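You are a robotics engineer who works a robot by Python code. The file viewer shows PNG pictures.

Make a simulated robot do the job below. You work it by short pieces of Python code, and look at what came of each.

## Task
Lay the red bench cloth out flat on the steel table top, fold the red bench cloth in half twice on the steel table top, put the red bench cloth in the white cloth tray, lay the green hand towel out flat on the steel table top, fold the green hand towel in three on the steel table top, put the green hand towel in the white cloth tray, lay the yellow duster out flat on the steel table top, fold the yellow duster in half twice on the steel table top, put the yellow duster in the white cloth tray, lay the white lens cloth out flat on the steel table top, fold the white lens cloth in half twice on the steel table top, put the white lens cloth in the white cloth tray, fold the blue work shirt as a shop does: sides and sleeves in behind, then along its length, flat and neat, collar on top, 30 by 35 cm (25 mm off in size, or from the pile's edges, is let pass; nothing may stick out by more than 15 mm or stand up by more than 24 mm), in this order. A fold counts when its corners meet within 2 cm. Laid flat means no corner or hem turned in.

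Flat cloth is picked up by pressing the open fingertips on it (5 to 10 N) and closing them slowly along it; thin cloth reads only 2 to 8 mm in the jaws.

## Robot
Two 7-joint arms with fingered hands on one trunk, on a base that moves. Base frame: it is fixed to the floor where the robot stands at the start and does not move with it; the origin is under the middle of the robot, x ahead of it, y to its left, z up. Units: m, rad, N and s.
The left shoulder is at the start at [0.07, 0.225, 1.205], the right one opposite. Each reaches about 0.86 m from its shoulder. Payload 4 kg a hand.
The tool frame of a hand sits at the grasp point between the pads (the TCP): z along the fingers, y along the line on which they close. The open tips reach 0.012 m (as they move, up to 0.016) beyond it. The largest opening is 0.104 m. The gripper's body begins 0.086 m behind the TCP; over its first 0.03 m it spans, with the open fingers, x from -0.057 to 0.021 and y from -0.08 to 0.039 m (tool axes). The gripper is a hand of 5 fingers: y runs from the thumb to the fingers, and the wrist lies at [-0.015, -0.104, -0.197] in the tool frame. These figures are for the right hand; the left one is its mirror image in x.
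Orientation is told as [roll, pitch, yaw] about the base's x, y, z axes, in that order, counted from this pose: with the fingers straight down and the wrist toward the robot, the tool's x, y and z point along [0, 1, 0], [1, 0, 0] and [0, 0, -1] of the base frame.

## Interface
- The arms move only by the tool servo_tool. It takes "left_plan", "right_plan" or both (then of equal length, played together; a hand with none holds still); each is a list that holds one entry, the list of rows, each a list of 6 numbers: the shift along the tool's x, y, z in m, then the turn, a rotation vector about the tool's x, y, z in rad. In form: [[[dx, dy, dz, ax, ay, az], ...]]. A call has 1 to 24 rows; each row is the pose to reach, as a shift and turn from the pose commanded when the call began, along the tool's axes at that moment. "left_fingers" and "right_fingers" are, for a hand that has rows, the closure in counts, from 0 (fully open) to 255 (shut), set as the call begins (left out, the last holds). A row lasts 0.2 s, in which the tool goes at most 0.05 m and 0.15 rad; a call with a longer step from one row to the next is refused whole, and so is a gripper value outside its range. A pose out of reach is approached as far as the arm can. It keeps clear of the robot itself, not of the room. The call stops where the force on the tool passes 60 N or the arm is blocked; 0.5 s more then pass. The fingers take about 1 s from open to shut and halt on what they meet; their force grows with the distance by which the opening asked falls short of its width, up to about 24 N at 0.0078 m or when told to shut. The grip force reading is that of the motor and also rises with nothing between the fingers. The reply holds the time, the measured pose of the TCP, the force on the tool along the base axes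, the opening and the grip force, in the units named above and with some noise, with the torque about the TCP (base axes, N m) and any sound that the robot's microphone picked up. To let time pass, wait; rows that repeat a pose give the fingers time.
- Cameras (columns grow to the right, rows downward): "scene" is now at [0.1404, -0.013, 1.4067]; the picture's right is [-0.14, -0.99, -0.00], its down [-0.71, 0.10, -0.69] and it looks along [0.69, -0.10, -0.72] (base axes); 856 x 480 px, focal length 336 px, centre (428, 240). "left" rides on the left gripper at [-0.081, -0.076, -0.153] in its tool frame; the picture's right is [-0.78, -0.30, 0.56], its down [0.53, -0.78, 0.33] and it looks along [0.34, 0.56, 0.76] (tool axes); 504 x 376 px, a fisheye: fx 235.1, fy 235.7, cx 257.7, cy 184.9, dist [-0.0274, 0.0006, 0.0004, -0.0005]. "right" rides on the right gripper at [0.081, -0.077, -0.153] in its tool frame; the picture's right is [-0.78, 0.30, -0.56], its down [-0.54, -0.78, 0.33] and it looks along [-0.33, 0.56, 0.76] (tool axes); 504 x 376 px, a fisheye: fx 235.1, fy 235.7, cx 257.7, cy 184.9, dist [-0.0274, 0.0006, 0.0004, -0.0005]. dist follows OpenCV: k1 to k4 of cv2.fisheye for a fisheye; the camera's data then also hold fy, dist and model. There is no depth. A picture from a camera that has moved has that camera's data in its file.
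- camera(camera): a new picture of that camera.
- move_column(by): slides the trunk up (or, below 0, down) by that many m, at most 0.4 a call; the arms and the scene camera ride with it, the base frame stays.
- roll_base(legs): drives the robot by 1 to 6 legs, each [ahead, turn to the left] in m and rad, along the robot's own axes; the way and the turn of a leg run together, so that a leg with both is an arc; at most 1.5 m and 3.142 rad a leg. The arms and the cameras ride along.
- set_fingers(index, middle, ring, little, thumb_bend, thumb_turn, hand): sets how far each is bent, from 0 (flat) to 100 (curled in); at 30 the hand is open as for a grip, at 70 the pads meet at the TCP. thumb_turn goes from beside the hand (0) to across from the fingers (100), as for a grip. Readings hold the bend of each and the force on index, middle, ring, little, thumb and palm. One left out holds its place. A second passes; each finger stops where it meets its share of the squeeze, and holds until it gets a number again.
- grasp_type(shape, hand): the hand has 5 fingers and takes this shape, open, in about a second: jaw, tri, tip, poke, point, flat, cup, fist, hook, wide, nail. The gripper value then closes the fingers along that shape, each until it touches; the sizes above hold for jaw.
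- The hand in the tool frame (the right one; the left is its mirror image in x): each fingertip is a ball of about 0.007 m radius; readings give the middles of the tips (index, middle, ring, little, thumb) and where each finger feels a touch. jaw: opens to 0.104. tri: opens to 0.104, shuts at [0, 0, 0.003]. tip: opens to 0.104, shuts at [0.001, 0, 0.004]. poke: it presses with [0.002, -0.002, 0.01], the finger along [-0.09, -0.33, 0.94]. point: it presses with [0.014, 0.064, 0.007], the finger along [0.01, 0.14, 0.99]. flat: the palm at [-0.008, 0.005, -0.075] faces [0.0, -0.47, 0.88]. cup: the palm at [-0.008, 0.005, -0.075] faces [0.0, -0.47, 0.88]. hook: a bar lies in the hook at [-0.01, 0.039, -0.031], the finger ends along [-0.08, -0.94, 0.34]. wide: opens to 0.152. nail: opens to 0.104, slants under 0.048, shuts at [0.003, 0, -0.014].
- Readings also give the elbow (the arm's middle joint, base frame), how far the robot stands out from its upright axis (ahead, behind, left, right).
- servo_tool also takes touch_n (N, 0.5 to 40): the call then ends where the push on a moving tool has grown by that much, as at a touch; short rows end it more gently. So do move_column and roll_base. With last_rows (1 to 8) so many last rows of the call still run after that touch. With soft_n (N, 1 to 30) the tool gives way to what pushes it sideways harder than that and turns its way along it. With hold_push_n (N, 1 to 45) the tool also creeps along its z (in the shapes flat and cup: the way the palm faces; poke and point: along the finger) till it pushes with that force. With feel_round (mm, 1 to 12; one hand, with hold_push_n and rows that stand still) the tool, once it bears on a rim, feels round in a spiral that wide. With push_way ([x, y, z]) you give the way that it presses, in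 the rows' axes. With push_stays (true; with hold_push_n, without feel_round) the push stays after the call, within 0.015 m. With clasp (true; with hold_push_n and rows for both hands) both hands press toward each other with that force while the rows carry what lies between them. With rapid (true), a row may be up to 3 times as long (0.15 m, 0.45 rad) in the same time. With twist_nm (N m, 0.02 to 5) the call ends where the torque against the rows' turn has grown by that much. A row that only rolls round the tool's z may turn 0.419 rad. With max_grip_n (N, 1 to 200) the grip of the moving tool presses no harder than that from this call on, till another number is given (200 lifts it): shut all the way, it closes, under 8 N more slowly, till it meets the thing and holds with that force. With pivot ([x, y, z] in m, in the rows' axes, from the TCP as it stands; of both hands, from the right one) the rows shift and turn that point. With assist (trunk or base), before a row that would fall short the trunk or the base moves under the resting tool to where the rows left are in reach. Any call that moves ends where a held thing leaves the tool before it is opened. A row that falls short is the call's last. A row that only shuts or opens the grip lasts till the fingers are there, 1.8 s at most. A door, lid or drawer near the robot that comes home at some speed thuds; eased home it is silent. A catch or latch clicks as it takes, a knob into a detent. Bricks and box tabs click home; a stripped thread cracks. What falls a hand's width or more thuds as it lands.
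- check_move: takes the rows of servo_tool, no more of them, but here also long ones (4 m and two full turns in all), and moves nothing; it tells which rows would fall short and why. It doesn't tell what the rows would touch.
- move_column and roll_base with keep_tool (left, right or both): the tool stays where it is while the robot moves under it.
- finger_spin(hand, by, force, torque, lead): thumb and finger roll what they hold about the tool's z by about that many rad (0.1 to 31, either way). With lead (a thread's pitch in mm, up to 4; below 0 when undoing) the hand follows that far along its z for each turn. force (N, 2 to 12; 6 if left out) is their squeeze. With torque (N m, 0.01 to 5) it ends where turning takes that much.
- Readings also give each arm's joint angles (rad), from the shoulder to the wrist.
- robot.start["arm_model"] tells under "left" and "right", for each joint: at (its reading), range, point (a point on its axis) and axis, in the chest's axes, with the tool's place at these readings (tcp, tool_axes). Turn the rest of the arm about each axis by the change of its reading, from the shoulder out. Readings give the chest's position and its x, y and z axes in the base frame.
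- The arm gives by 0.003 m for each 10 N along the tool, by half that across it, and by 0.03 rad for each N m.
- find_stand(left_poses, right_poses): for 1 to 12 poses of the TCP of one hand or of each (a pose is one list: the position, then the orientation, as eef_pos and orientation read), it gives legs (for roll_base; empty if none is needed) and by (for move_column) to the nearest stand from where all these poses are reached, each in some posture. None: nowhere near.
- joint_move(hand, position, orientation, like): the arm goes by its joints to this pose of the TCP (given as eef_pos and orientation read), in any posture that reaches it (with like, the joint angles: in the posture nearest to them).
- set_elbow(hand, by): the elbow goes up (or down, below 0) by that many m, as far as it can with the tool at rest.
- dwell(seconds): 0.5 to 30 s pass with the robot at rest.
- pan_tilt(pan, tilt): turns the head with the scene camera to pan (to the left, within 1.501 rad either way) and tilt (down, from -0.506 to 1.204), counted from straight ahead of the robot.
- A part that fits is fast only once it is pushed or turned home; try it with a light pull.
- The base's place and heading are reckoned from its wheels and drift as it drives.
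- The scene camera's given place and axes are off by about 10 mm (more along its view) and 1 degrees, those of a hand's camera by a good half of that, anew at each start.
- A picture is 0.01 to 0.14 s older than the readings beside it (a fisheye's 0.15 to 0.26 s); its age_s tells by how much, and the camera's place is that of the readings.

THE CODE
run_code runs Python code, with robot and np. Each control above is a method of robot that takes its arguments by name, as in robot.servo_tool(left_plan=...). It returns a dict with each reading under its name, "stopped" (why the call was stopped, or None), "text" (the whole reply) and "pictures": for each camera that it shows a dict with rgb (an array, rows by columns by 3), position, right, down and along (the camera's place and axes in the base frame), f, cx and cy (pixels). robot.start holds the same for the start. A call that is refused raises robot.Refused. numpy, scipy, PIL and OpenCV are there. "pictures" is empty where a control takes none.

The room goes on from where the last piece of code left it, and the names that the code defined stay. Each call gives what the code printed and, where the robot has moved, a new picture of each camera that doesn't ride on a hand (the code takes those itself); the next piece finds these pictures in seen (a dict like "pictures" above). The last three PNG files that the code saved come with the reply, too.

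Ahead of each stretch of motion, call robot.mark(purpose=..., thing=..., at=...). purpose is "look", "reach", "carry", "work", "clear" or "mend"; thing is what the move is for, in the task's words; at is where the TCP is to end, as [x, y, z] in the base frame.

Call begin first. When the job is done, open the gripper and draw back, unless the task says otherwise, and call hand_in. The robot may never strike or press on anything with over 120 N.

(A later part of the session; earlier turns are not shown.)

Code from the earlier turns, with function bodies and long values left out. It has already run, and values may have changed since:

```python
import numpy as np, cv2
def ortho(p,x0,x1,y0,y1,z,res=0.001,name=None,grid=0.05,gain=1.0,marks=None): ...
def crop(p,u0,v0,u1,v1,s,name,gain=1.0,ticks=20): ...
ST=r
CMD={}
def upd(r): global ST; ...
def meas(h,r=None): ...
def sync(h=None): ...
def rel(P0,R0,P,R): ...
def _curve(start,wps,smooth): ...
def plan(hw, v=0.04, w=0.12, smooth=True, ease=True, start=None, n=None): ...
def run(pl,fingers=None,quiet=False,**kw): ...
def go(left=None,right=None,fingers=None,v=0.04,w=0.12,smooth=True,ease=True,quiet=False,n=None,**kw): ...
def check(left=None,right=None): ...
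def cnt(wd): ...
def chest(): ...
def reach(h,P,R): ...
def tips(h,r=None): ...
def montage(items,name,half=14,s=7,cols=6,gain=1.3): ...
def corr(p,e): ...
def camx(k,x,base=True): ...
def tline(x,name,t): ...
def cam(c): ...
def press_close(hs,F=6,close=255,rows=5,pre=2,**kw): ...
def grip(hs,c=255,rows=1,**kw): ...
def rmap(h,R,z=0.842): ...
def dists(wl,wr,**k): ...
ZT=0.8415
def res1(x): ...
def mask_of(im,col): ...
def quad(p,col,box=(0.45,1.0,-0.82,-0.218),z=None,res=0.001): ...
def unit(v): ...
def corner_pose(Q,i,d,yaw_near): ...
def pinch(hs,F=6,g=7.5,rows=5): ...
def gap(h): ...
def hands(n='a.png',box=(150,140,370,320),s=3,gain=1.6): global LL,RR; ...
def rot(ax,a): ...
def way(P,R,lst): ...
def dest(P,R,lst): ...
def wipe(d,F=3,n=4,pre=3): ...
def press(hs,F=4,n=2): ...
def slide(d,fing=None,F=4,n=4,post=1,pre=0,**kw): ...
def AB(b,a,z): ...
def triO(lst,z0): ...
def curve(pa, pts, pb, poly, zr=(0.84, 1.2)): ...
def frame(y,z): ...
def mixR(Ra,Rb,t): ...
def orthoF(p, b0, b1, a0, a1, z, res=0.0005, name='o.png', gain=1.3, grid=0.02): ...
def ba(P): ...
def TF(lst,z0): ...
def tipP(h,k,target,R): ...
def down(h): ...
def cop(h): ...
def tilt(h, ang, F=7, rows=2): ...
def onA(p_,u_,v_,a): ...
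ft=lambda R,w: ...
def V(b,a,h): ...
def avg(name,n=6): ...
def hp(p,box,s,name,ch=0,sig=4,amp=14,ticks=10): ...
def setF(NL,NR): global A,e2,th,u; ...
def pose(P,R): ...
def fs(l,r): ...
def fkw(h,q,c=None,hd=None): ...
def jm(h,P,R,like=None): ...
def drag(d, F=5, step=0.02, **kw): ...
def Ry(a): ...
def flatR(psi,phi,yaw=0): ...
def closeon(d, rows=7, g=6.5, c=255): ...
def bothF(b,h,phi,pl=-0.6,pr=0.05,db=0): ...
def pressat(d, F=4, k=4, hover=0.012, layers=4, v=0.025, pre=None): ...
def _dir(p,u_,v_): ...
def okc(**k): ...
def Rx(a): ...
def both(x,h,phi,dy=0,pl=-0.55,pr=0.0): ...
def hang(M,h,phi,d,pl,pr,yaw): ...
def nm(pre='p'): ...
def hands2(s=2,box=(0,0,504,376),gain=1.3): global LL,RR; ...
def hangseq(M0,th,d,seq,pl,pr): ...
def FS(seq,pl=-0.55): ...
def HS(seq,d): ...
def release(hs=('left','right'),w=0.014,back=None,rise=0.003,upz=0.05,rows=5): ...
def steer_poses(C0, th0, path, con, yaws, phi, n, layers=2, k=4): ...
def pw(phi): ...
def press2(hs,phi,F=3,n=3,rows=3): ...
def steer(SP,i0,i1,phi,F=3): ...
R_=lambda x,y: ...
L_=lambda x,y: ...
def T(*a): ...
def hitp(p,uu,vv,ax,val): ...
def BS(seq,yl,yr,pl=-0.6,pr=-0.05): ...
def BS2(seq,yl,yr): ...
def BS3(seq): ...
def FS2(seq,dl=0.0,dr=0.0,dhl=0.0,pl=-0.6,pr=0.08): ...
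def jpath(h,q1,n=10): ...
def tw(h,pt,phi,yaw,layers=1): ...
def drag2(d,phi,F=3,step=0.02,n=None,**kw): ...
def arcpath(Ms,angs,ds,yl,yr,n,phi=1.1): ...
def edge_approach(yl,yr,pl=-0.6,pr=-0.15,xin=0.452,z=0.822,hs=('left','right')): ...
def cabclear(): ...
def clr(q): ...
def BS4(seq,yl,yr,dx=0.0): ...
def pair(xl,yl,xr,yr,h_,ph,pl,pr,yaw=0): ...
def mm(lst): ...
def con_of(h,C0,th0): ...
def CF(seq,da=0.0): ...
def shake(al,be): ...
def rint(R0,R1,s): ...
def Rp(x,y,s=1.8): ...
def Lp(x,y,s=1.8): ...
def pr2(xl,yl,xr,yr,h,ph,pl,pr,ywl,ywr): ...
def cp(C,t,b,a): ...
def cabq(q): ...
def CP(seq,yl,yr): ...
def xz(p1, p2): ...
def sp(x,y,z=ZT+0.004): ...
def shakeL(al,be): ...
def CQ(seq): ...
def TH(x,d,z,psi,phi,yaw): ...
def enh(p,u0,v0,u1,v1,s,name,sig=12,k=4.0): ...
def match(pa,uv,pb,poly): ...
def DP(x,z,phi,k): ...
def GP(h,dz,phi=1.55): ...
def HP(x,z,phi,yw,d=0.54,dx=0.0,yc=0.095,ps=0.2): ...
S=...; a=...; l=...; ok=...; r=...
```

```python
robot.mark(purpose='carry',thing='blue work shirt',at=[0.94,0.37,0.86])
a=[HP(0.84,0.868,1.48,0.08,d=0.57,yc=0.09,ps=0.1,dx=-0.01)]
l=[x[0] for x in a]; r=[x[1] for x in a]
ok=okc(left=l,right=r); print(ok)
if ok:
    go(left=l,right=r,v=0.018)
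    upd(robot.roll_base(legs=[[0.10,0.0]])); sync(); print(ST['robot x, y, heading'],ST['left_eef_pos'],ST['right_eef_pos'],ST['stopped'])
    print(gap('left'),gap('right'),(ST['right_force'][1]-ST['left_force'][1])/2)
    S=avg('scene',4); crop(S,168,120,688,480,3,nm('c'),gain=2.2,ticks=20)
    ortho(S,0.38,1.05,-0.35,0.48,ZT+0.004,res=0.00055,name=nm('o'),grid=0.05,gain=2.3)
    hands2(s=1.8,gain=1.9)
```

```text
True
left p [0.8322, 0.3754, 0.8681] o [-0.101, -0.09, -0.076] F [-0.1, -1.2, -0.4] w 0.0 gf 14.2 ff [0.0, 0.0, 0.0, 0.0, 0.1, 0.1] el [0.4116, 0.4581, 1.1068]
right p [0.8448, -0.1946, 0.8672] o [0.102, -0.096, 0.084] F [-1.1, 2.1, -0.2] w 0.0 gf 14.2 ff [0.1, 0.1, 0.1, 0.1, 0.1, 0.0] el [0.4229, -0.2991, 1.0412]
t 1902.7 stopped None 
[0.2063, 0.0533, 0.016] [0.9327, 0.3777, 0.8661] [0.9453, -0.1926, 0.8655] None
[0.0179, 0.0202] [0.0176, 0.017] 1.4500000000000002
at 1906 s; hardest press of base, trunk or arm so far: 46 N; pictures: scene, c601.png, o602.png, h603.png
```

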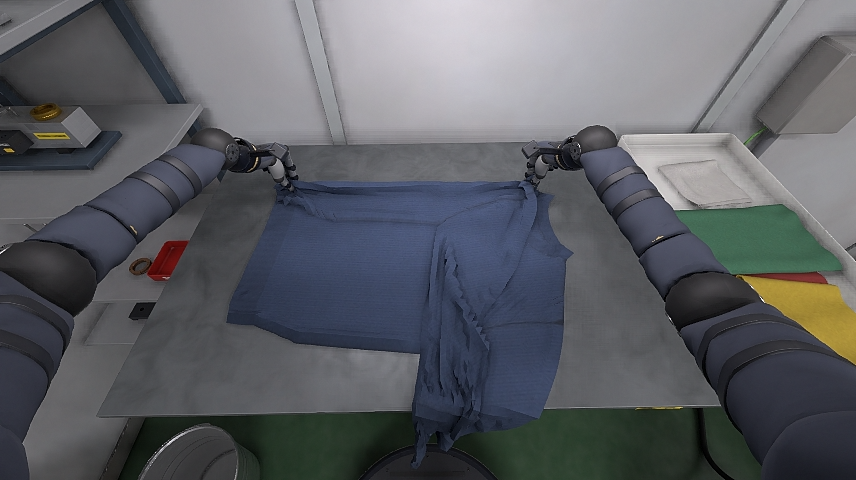

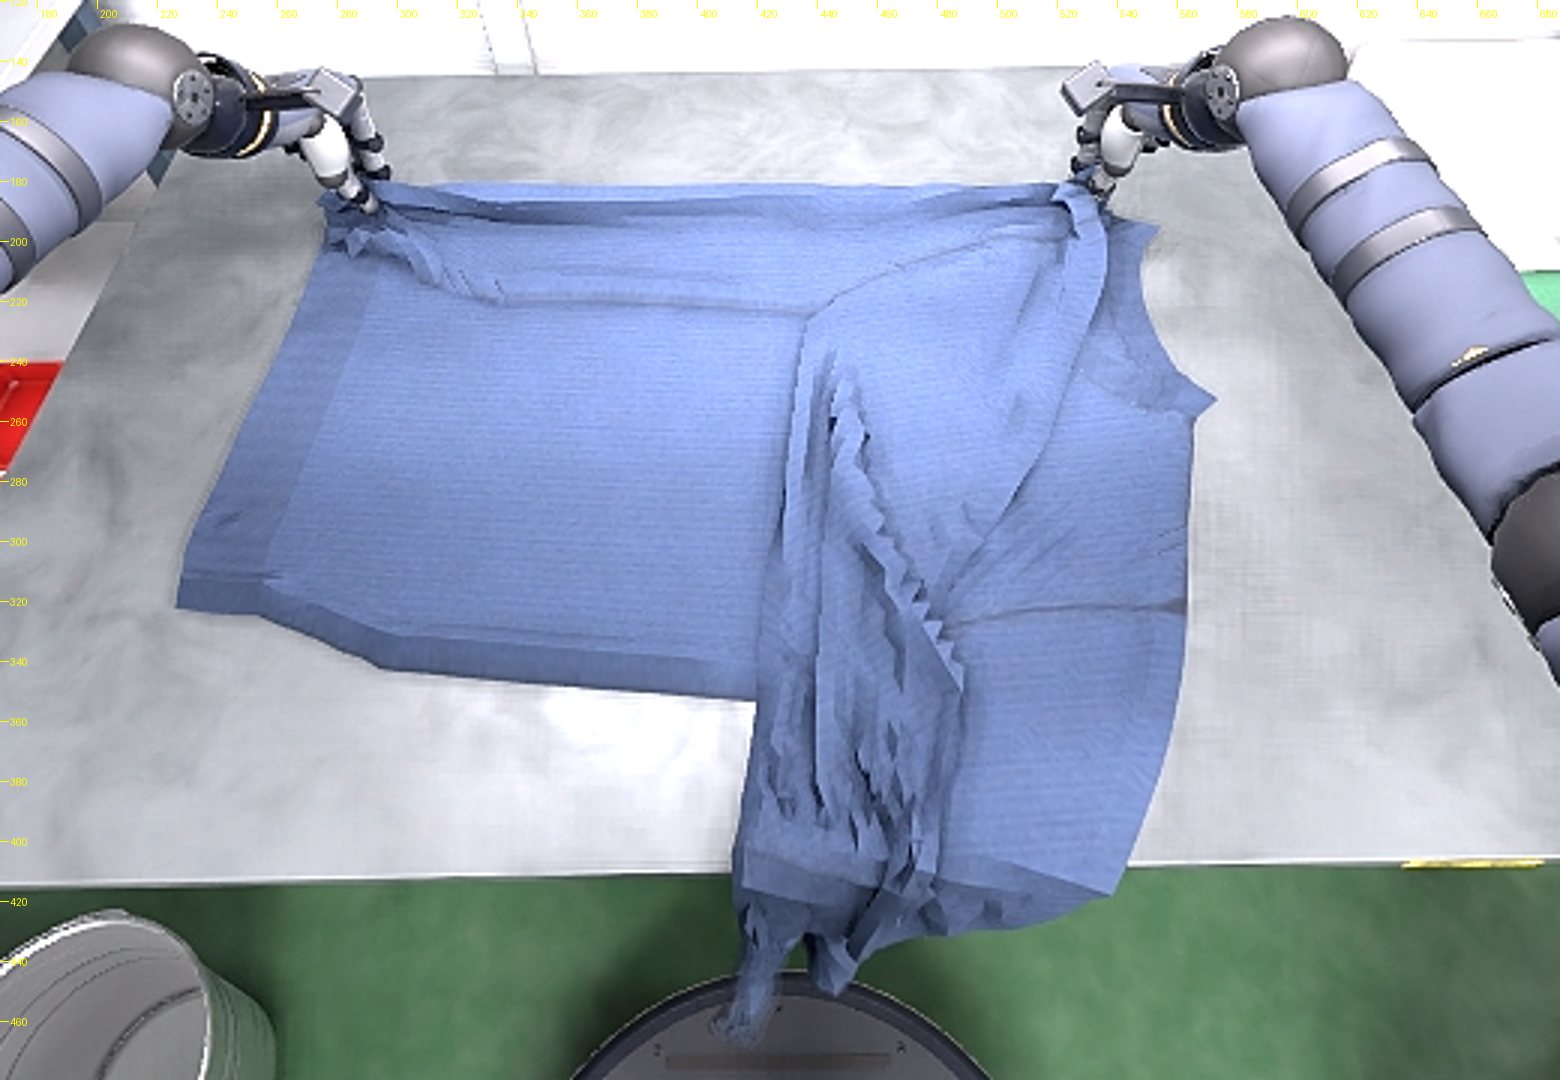

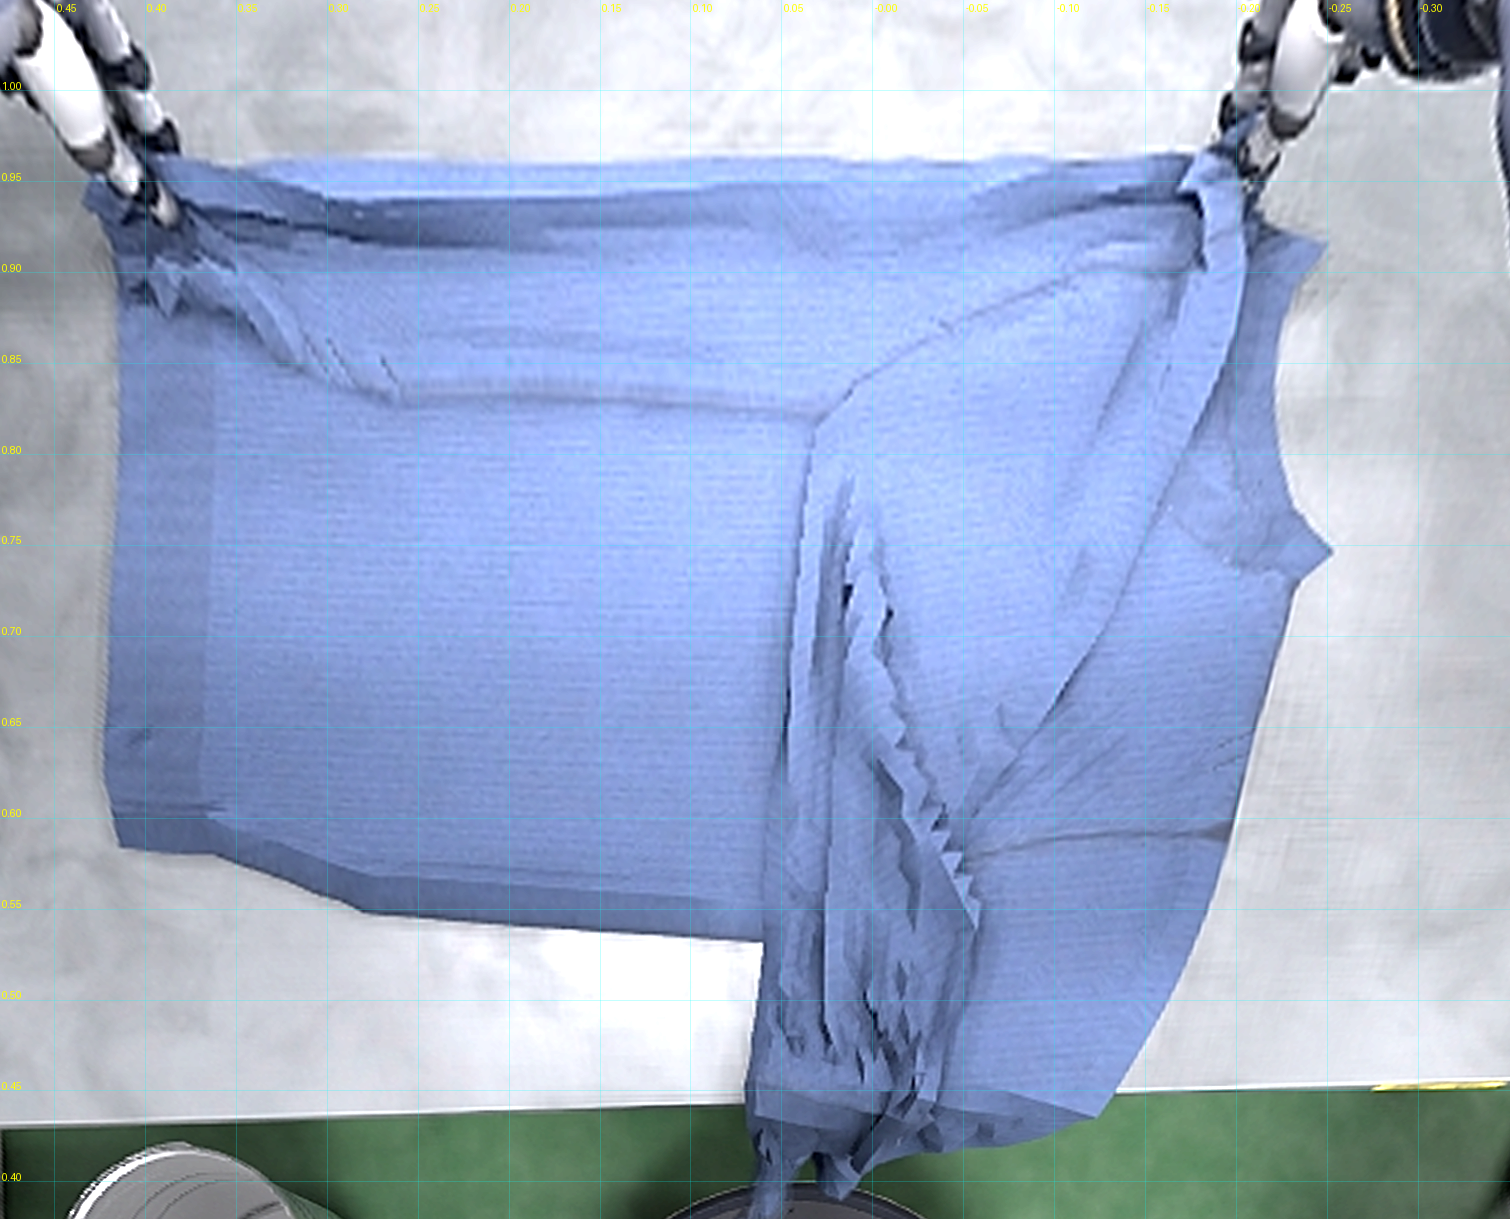

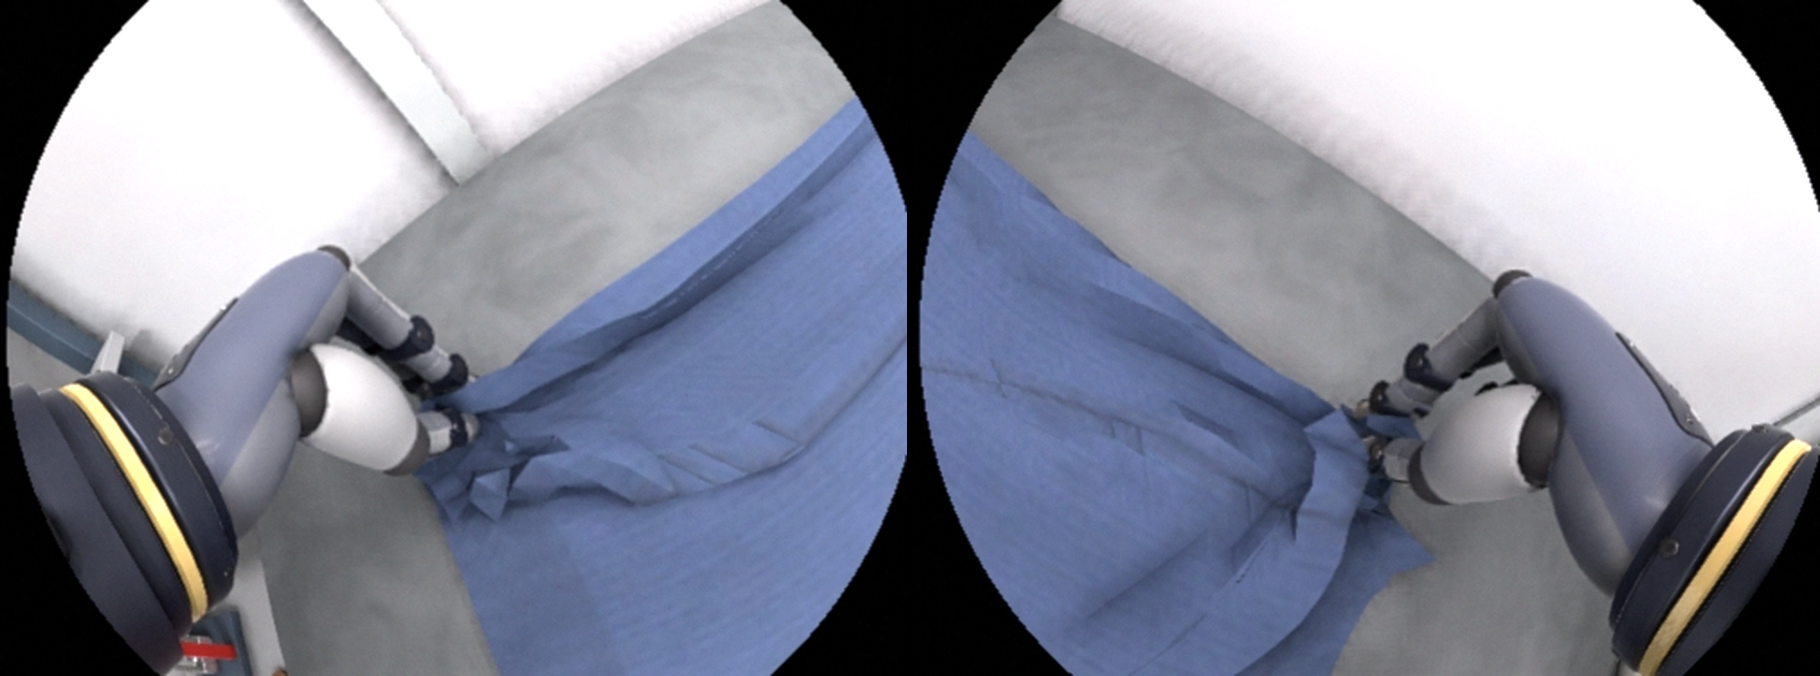

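```python
robot.mark(purpose='clear',thing='blue work shirt',at=[0.86,0.40,0.98])
Pl,Rl=CMD['left']; Pr,Rr=CMD['right']
def at(P,dx,z,dy=0): return np.array([P[0]+dx,P[1]+dy,z])
l=[(at(Pl,0.003,0.857),Rl),(at(Pl,0.02,0.857),Rl),(at(Pl,0.025,0.885),Rl)]; r=[(at(Pr,0.003,0.857),Rr),(at(Pr,0.02,0.857),Rr),(at(Pr,0.025,0.885),Rr)]
ok=okc(left=l,right=r); print(ok)
if ok:
    go(left=l[:1],right=r[:1],v=0.012,quiet=True)
    go(left=l[1:2],right=r[1:2],n=5,fingers={'left':cnt(0.03),'right':cnt(0.03)})
    print(gap('left'),gap('right'))
    l=[l[2],(at(Pl,-0.03,0.95,0.02),flatR(-0.1,1.35,-0.1)),(at(Pl,-0.1,0.98,0.04),flatR(-0.1,1.25,-0.15))]; r=[r[2],(at(Pr,-0.03,0.95,-0.03),flatR(0.1,1.35,0.1)),(at(Pr,-0.12,0.98,-0.09),flatR(0.1,1.25,0.2))]
    if okc(left=l,right=r): go(left=l,right=r,v=0.03)
    S=avg('scene',6)
    ortho(S,0.38,1.05,-0.35,0.48,ZT+0.004,res=0.00055,name=nm('o'),grid=0.05,gain=2.3)
    hands2(s=1.8,gain=1.9)
```

```text
True
left p [0.9514, 0.3782, 0.8592] o [-0.102, -0.091, -0.075] F [-0.2, 0.0, 0.8] w 0.0313 gf 0.1 ff [0.1, 0.0, 0.0, 0.0, 0.0, 0.0] el [0.5268, 0.4379, 1.1056]
right p [0.964, -0.1939, 0.8581] o [0.1, -0.096, 0.084] F [-0.4, 0.2, 0.0] w 0.0312 gf 0.2 ff [0.1, 0.0, 0.0, 0.1, 0.1, 0.1] el [0.5369, -0.2789, 1.0512]
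t 1908.5 stopped None 
[0.046, 0.046] [0.0467, 0.0463]
left p [0.8318, 0.4166, 0.9831] o [-0.094, -0.319, -0.15] F [0.5, -0.4, 0.0] w 0.03 gf 0.0 ff [0.0, 0.0, 0.0, 0.1, 0.1, 0.0] el [0.389, 0.5755, 1.1543]
right p [0.8214, -0.2821, 0.9802] o [0.098, -0.328, 0.2] F [0.5, -0.4, -0.1] w 0.03 gf 0.0 ff [0.0, 0.0, 0.0, 0.0, 0.0, 0.1] el [0.3832, -0.4361, 1.0598]
t 1911.0 stopped None
at 1911 s; hardest press of base, trunk or arm so far: 46 N; pictures: scene, o604.png, h605.png
```

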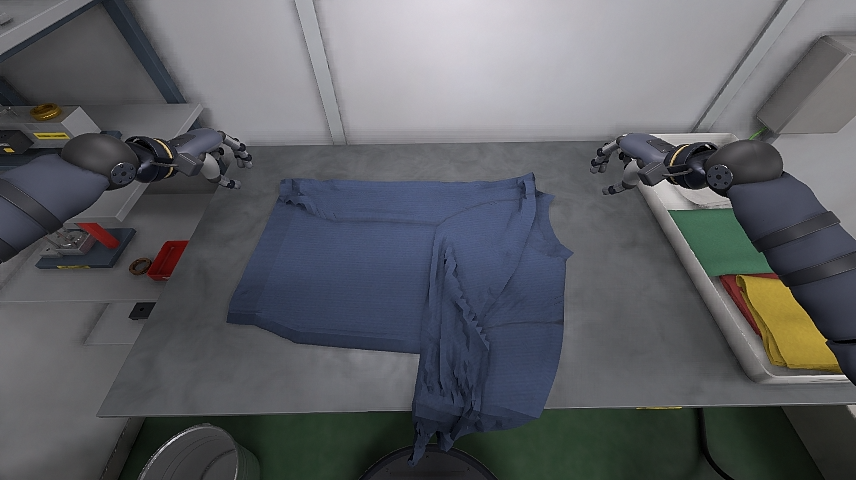

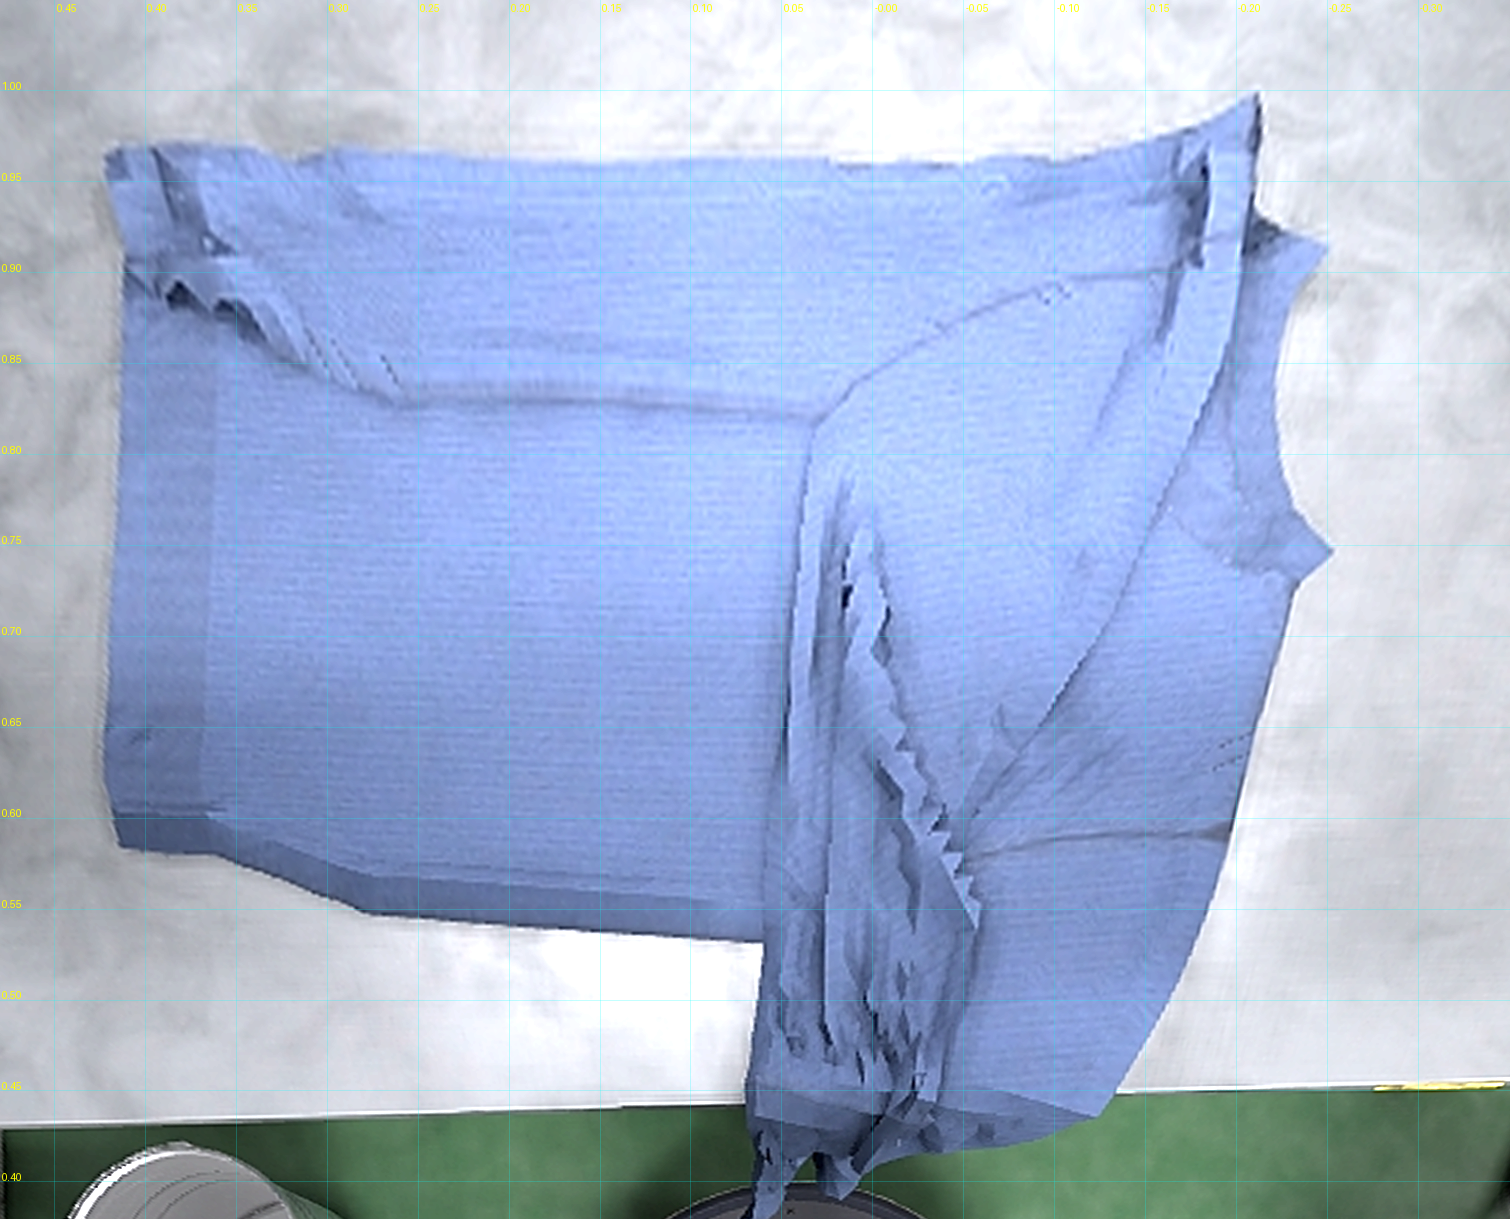

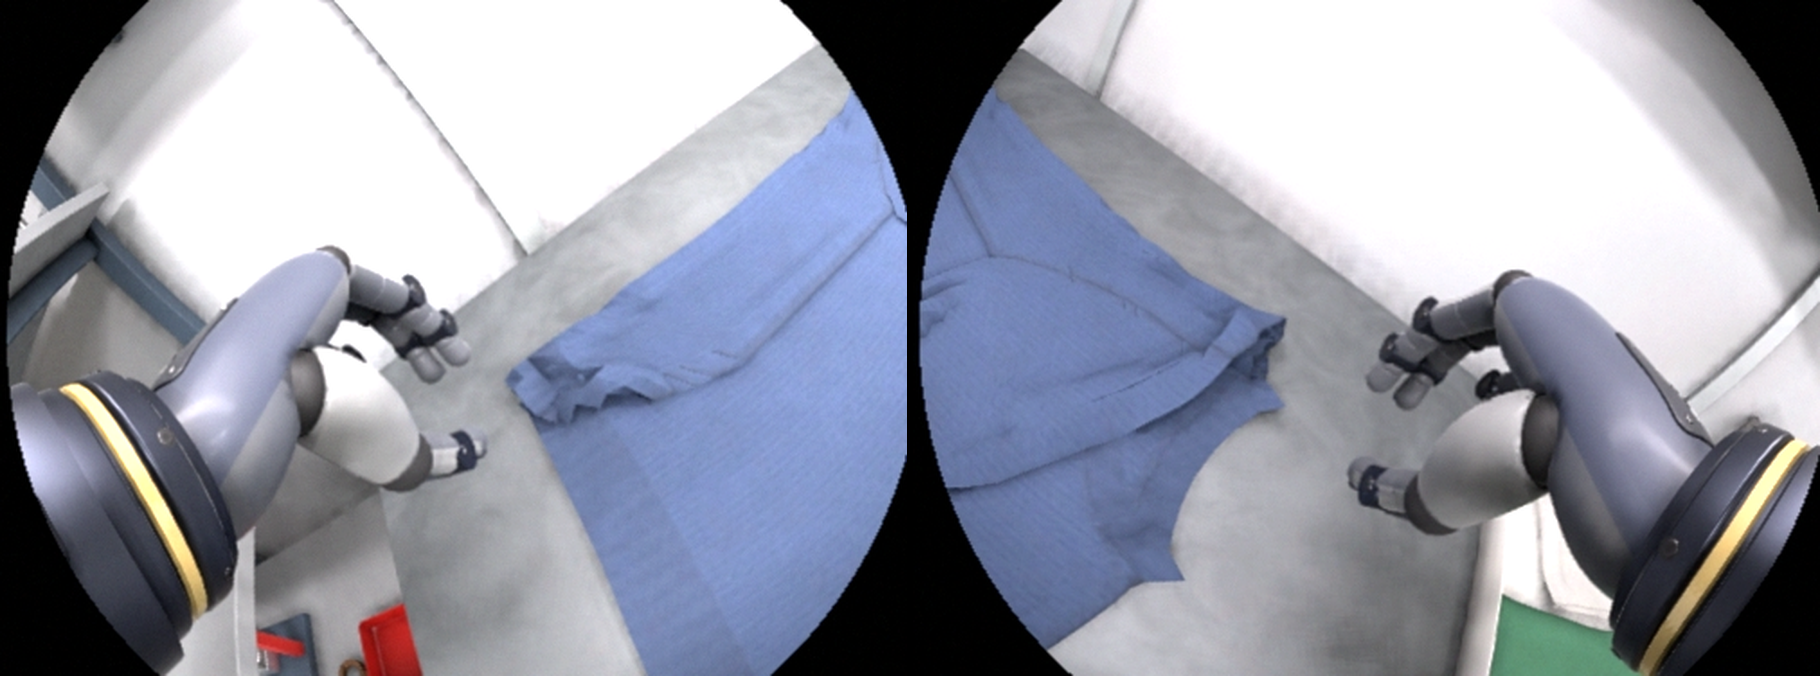

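```python
T((S,533,173),Rp(1285,318)); T((S,554,196),Rp(1283,407)); T((S,573,253),Rp(1184,580))
robot.mark(purpose='reach',thing='blue work shirt',at=[0.40,0.16,0.78])
upd(robot.roll_base(legs=[[-0.18,0.0]])); sync(); print(ST['robot x, y, heading'])
l=[(np.array([0.48,0.33,0.96]),flatR(-0.3,1.2,-0.5)),(np.array([0.385,0.27,0.90]),shakeL(1.0,0.8)),(np.array([0.385,0.19,0.78]),shakeL(1.1,0.5))]
r=[(np.array([0.48,-0.24,0.96]),flatR(0.3,1.2,0.5)),(np.array([0.385,-0.22,0.90]),shake(1.0,0.8)),(np.array([0.385,-0.17,0.78]),shake(1.1,0.5))]
print(okc(left=l),okc(right=r))
```

```text
[ 0.9601 -0.1999  0.8759] [0.0009, 0.0009]
[ 0.9001 -0.243   0.8563] [0.0008, 0.0008]
[ 0.7475 -0.2541  0.8421] [0.0002, 0.0002]
[0.0253, 0.0458, 0.02]
True True
at 1913 s; hardest press of base, trunk or arm so far: 46 N; pictures: scene
```

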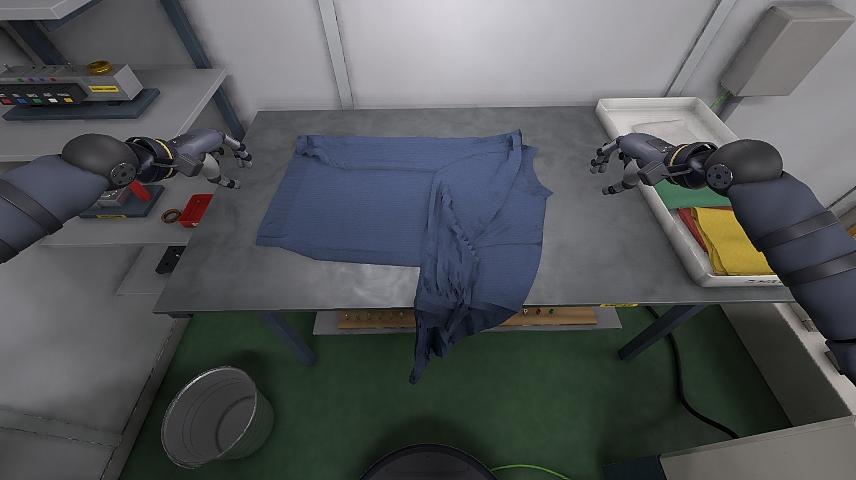

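```python
S1=S; S=avg('scene',8)
crop(S,390,270,530,395,9,nm('c'),gain=3.0,ticks=10)
crop(S1,390,370,550,478,8,nm('c'),gain=3.0,ticks=10)
```

```text
at 1913 s; hardest press of base, trunk or arm so far: 46 N; pictures: c606.png, c607.png
```

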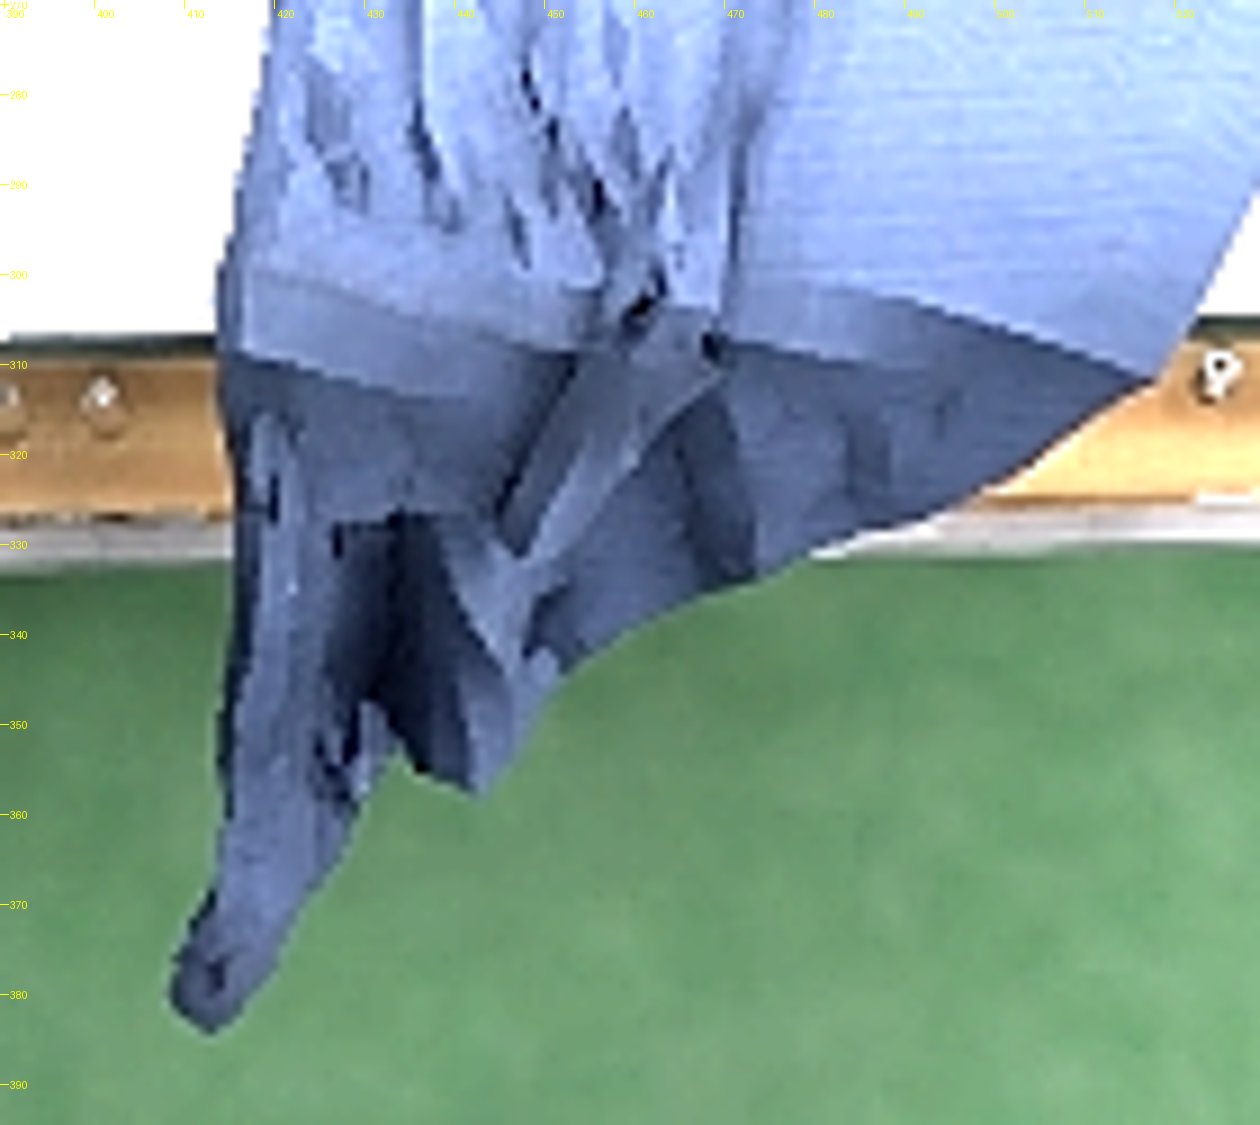

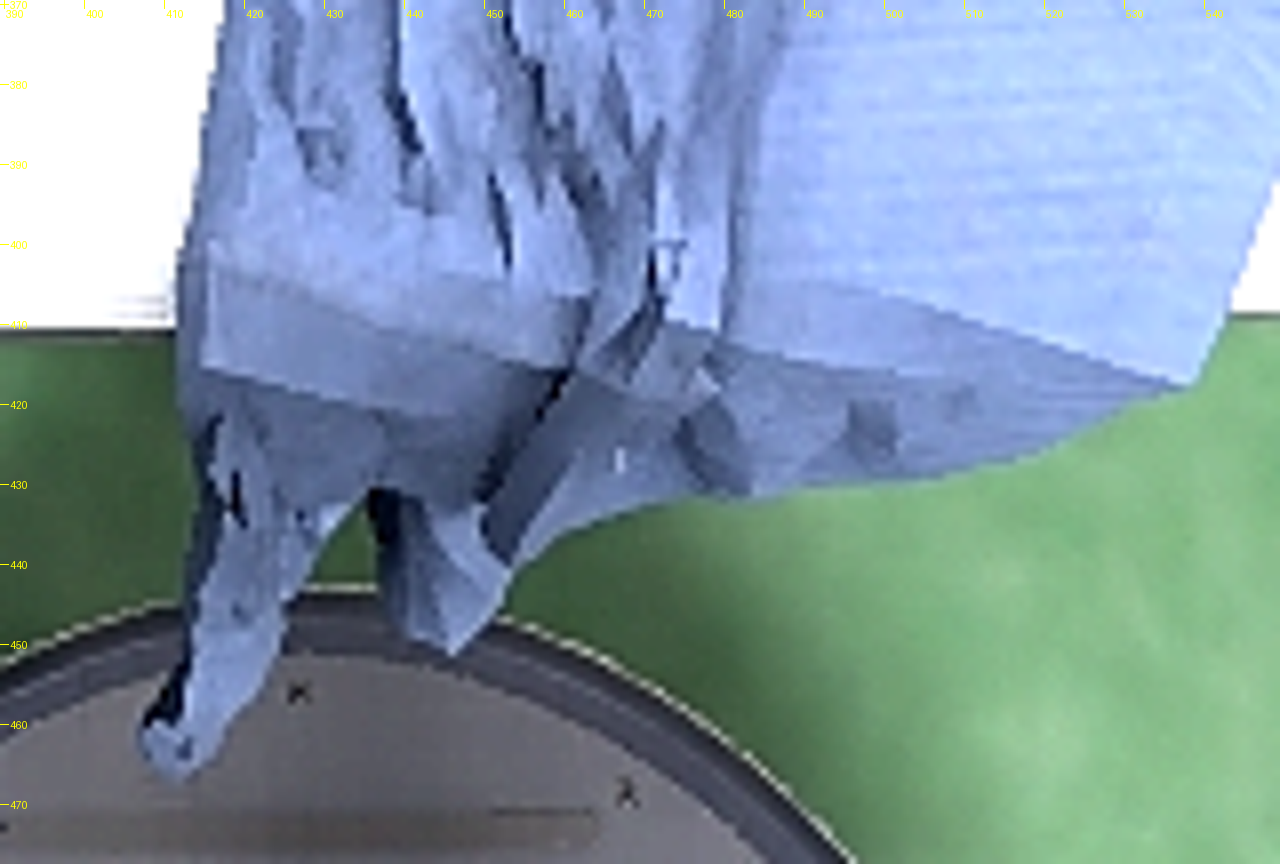

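```python
T((S,413,384),(S1,411,467)); T((S,443,358),(S1,446,451)); T((S,434,327),(S1,437,431)); T((S,447,331),(S1,452,440)); T((S,417,309),(S1,415,415)); T((S,417,299),(S1,416,402))
l=[(np.array([0.50,0.31,0.96]),flatR(-0.3,1.15,-0.5)),(np.array([0.39,0.22,0.90]),shakeL(0.9,0.75)),(np.array([0.37,0.13,0.80]),shakeL(0.9,0.5))]
ok=okc(left=l); print(ok)
if ok:
    go(left=l,v=0.04,fingers={'left':cnt(0.035)})
    LL=avg('left',6); crop(LL,0,0,504,376,3,nm('c'),gain=2.4,ticks=20)
```

```text
[0.393  0.0848 0.5016] [0.0003, 0.0003]
[0.4096 0.0111 0.656 ] [0.0, 0.0]
[0.4231 0.0313 0.7952] [0.0011, 0.0011]
[0.4089 0.0075 0.8104] [0.0004, 0.0004]
[0.4374 0.0646 0.8431] [0.0002, 0.0002]
[0.4543 0.0642 0.8504] [0.0006, 0.0006]
True
left p [0.3713, 0.1322, 0.7981] o [-1.073, 0.001, 0.673] F [-0.4, 0.0, 0.0] w 0.0344 gf 0.0 ff [0.0, 0.1, 0.0, 0.0, 0.0, 0.0] el [-0.1139, 0.2726, 0.9742]
t 1918.7 stopped None
at 1919 s; hardest press of base, trunk or arm so far: 46 N; pictures: scene, c608.png
```

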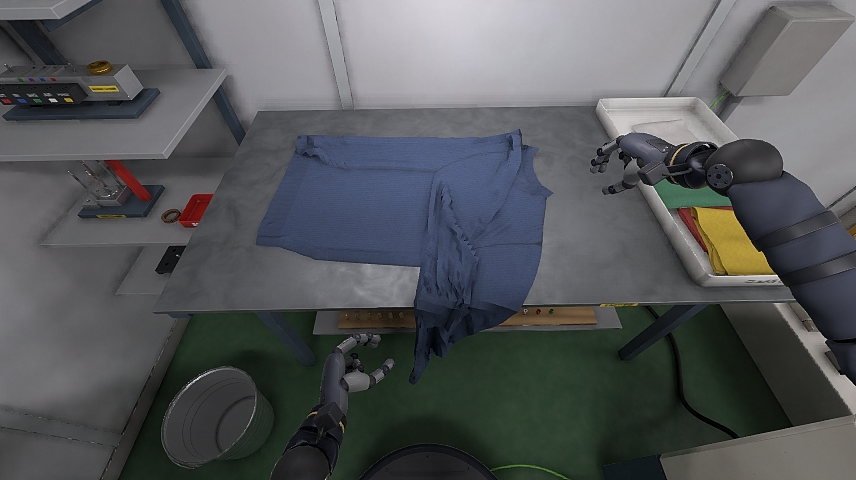

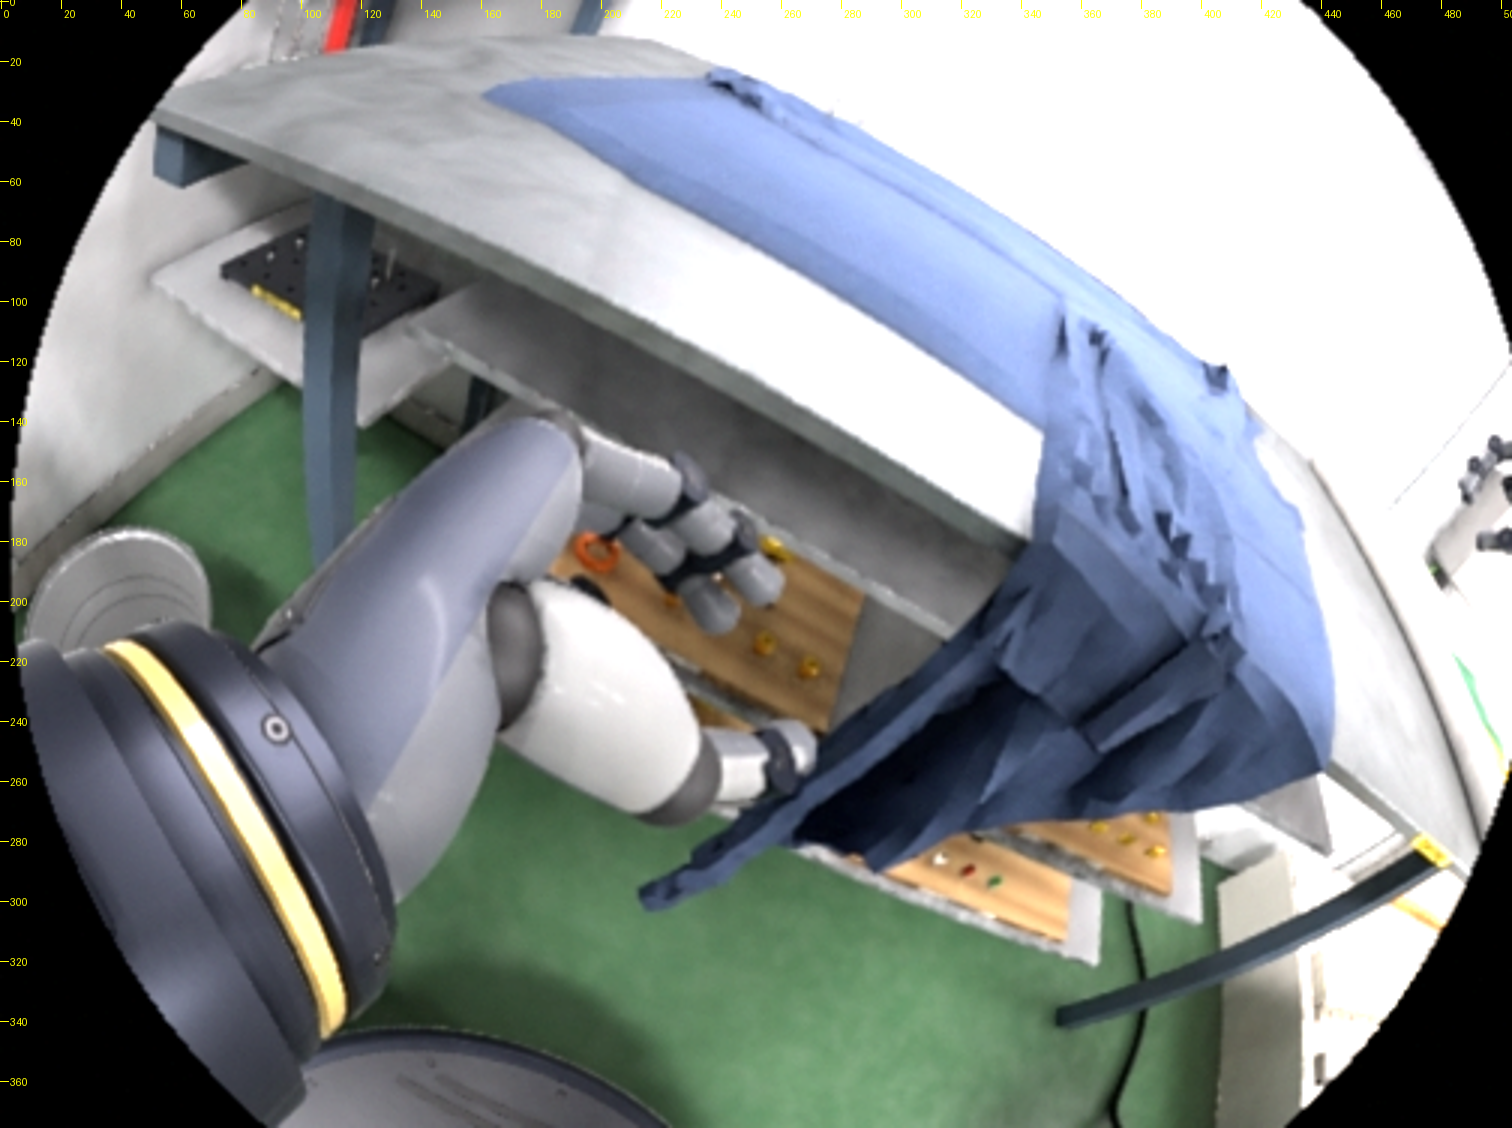

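```python
crop(LL,300,160,430,280,9,nm('c'),gain=3.2,ticks=10)
crop(LL,200,240,310,315,10,nm('c'),gain=3.2,ticks=10)
T((S,427,328),(LL,333,222)); T((S,438,327),(LL,350,235)); T((S,447,331),(LL,366,249)); T((S,444,328),(LL,358,241)); T((S,413,384),(LL,216,304)); T((S,417,299),(LL,357,172)); T((S,443,358),(LL,291,290))
```

```text
[0.4223 0.0482 0.7972] [0.0031, 0.0031]
[0.4221 0.0243 0.797 ] [0.0004, 0.0004]
[0.4094 0.0063 0.8043] [0.0023, 0.0023]
[0.4195 0.0126 0.7979] [0.0007, 0.0007]
[0.3924 0.0842 0.4943] [0.0025, 0.0025]
[0.4518 0.0624 0.8515] [0.0029, 0.0029]
[0.411  0.0109 0.6514] [0.0001, 0.0001]
at 1919 s; hardest press of base, trunk or arm so far: 46 N; pictures: c609.png, c610.png
```

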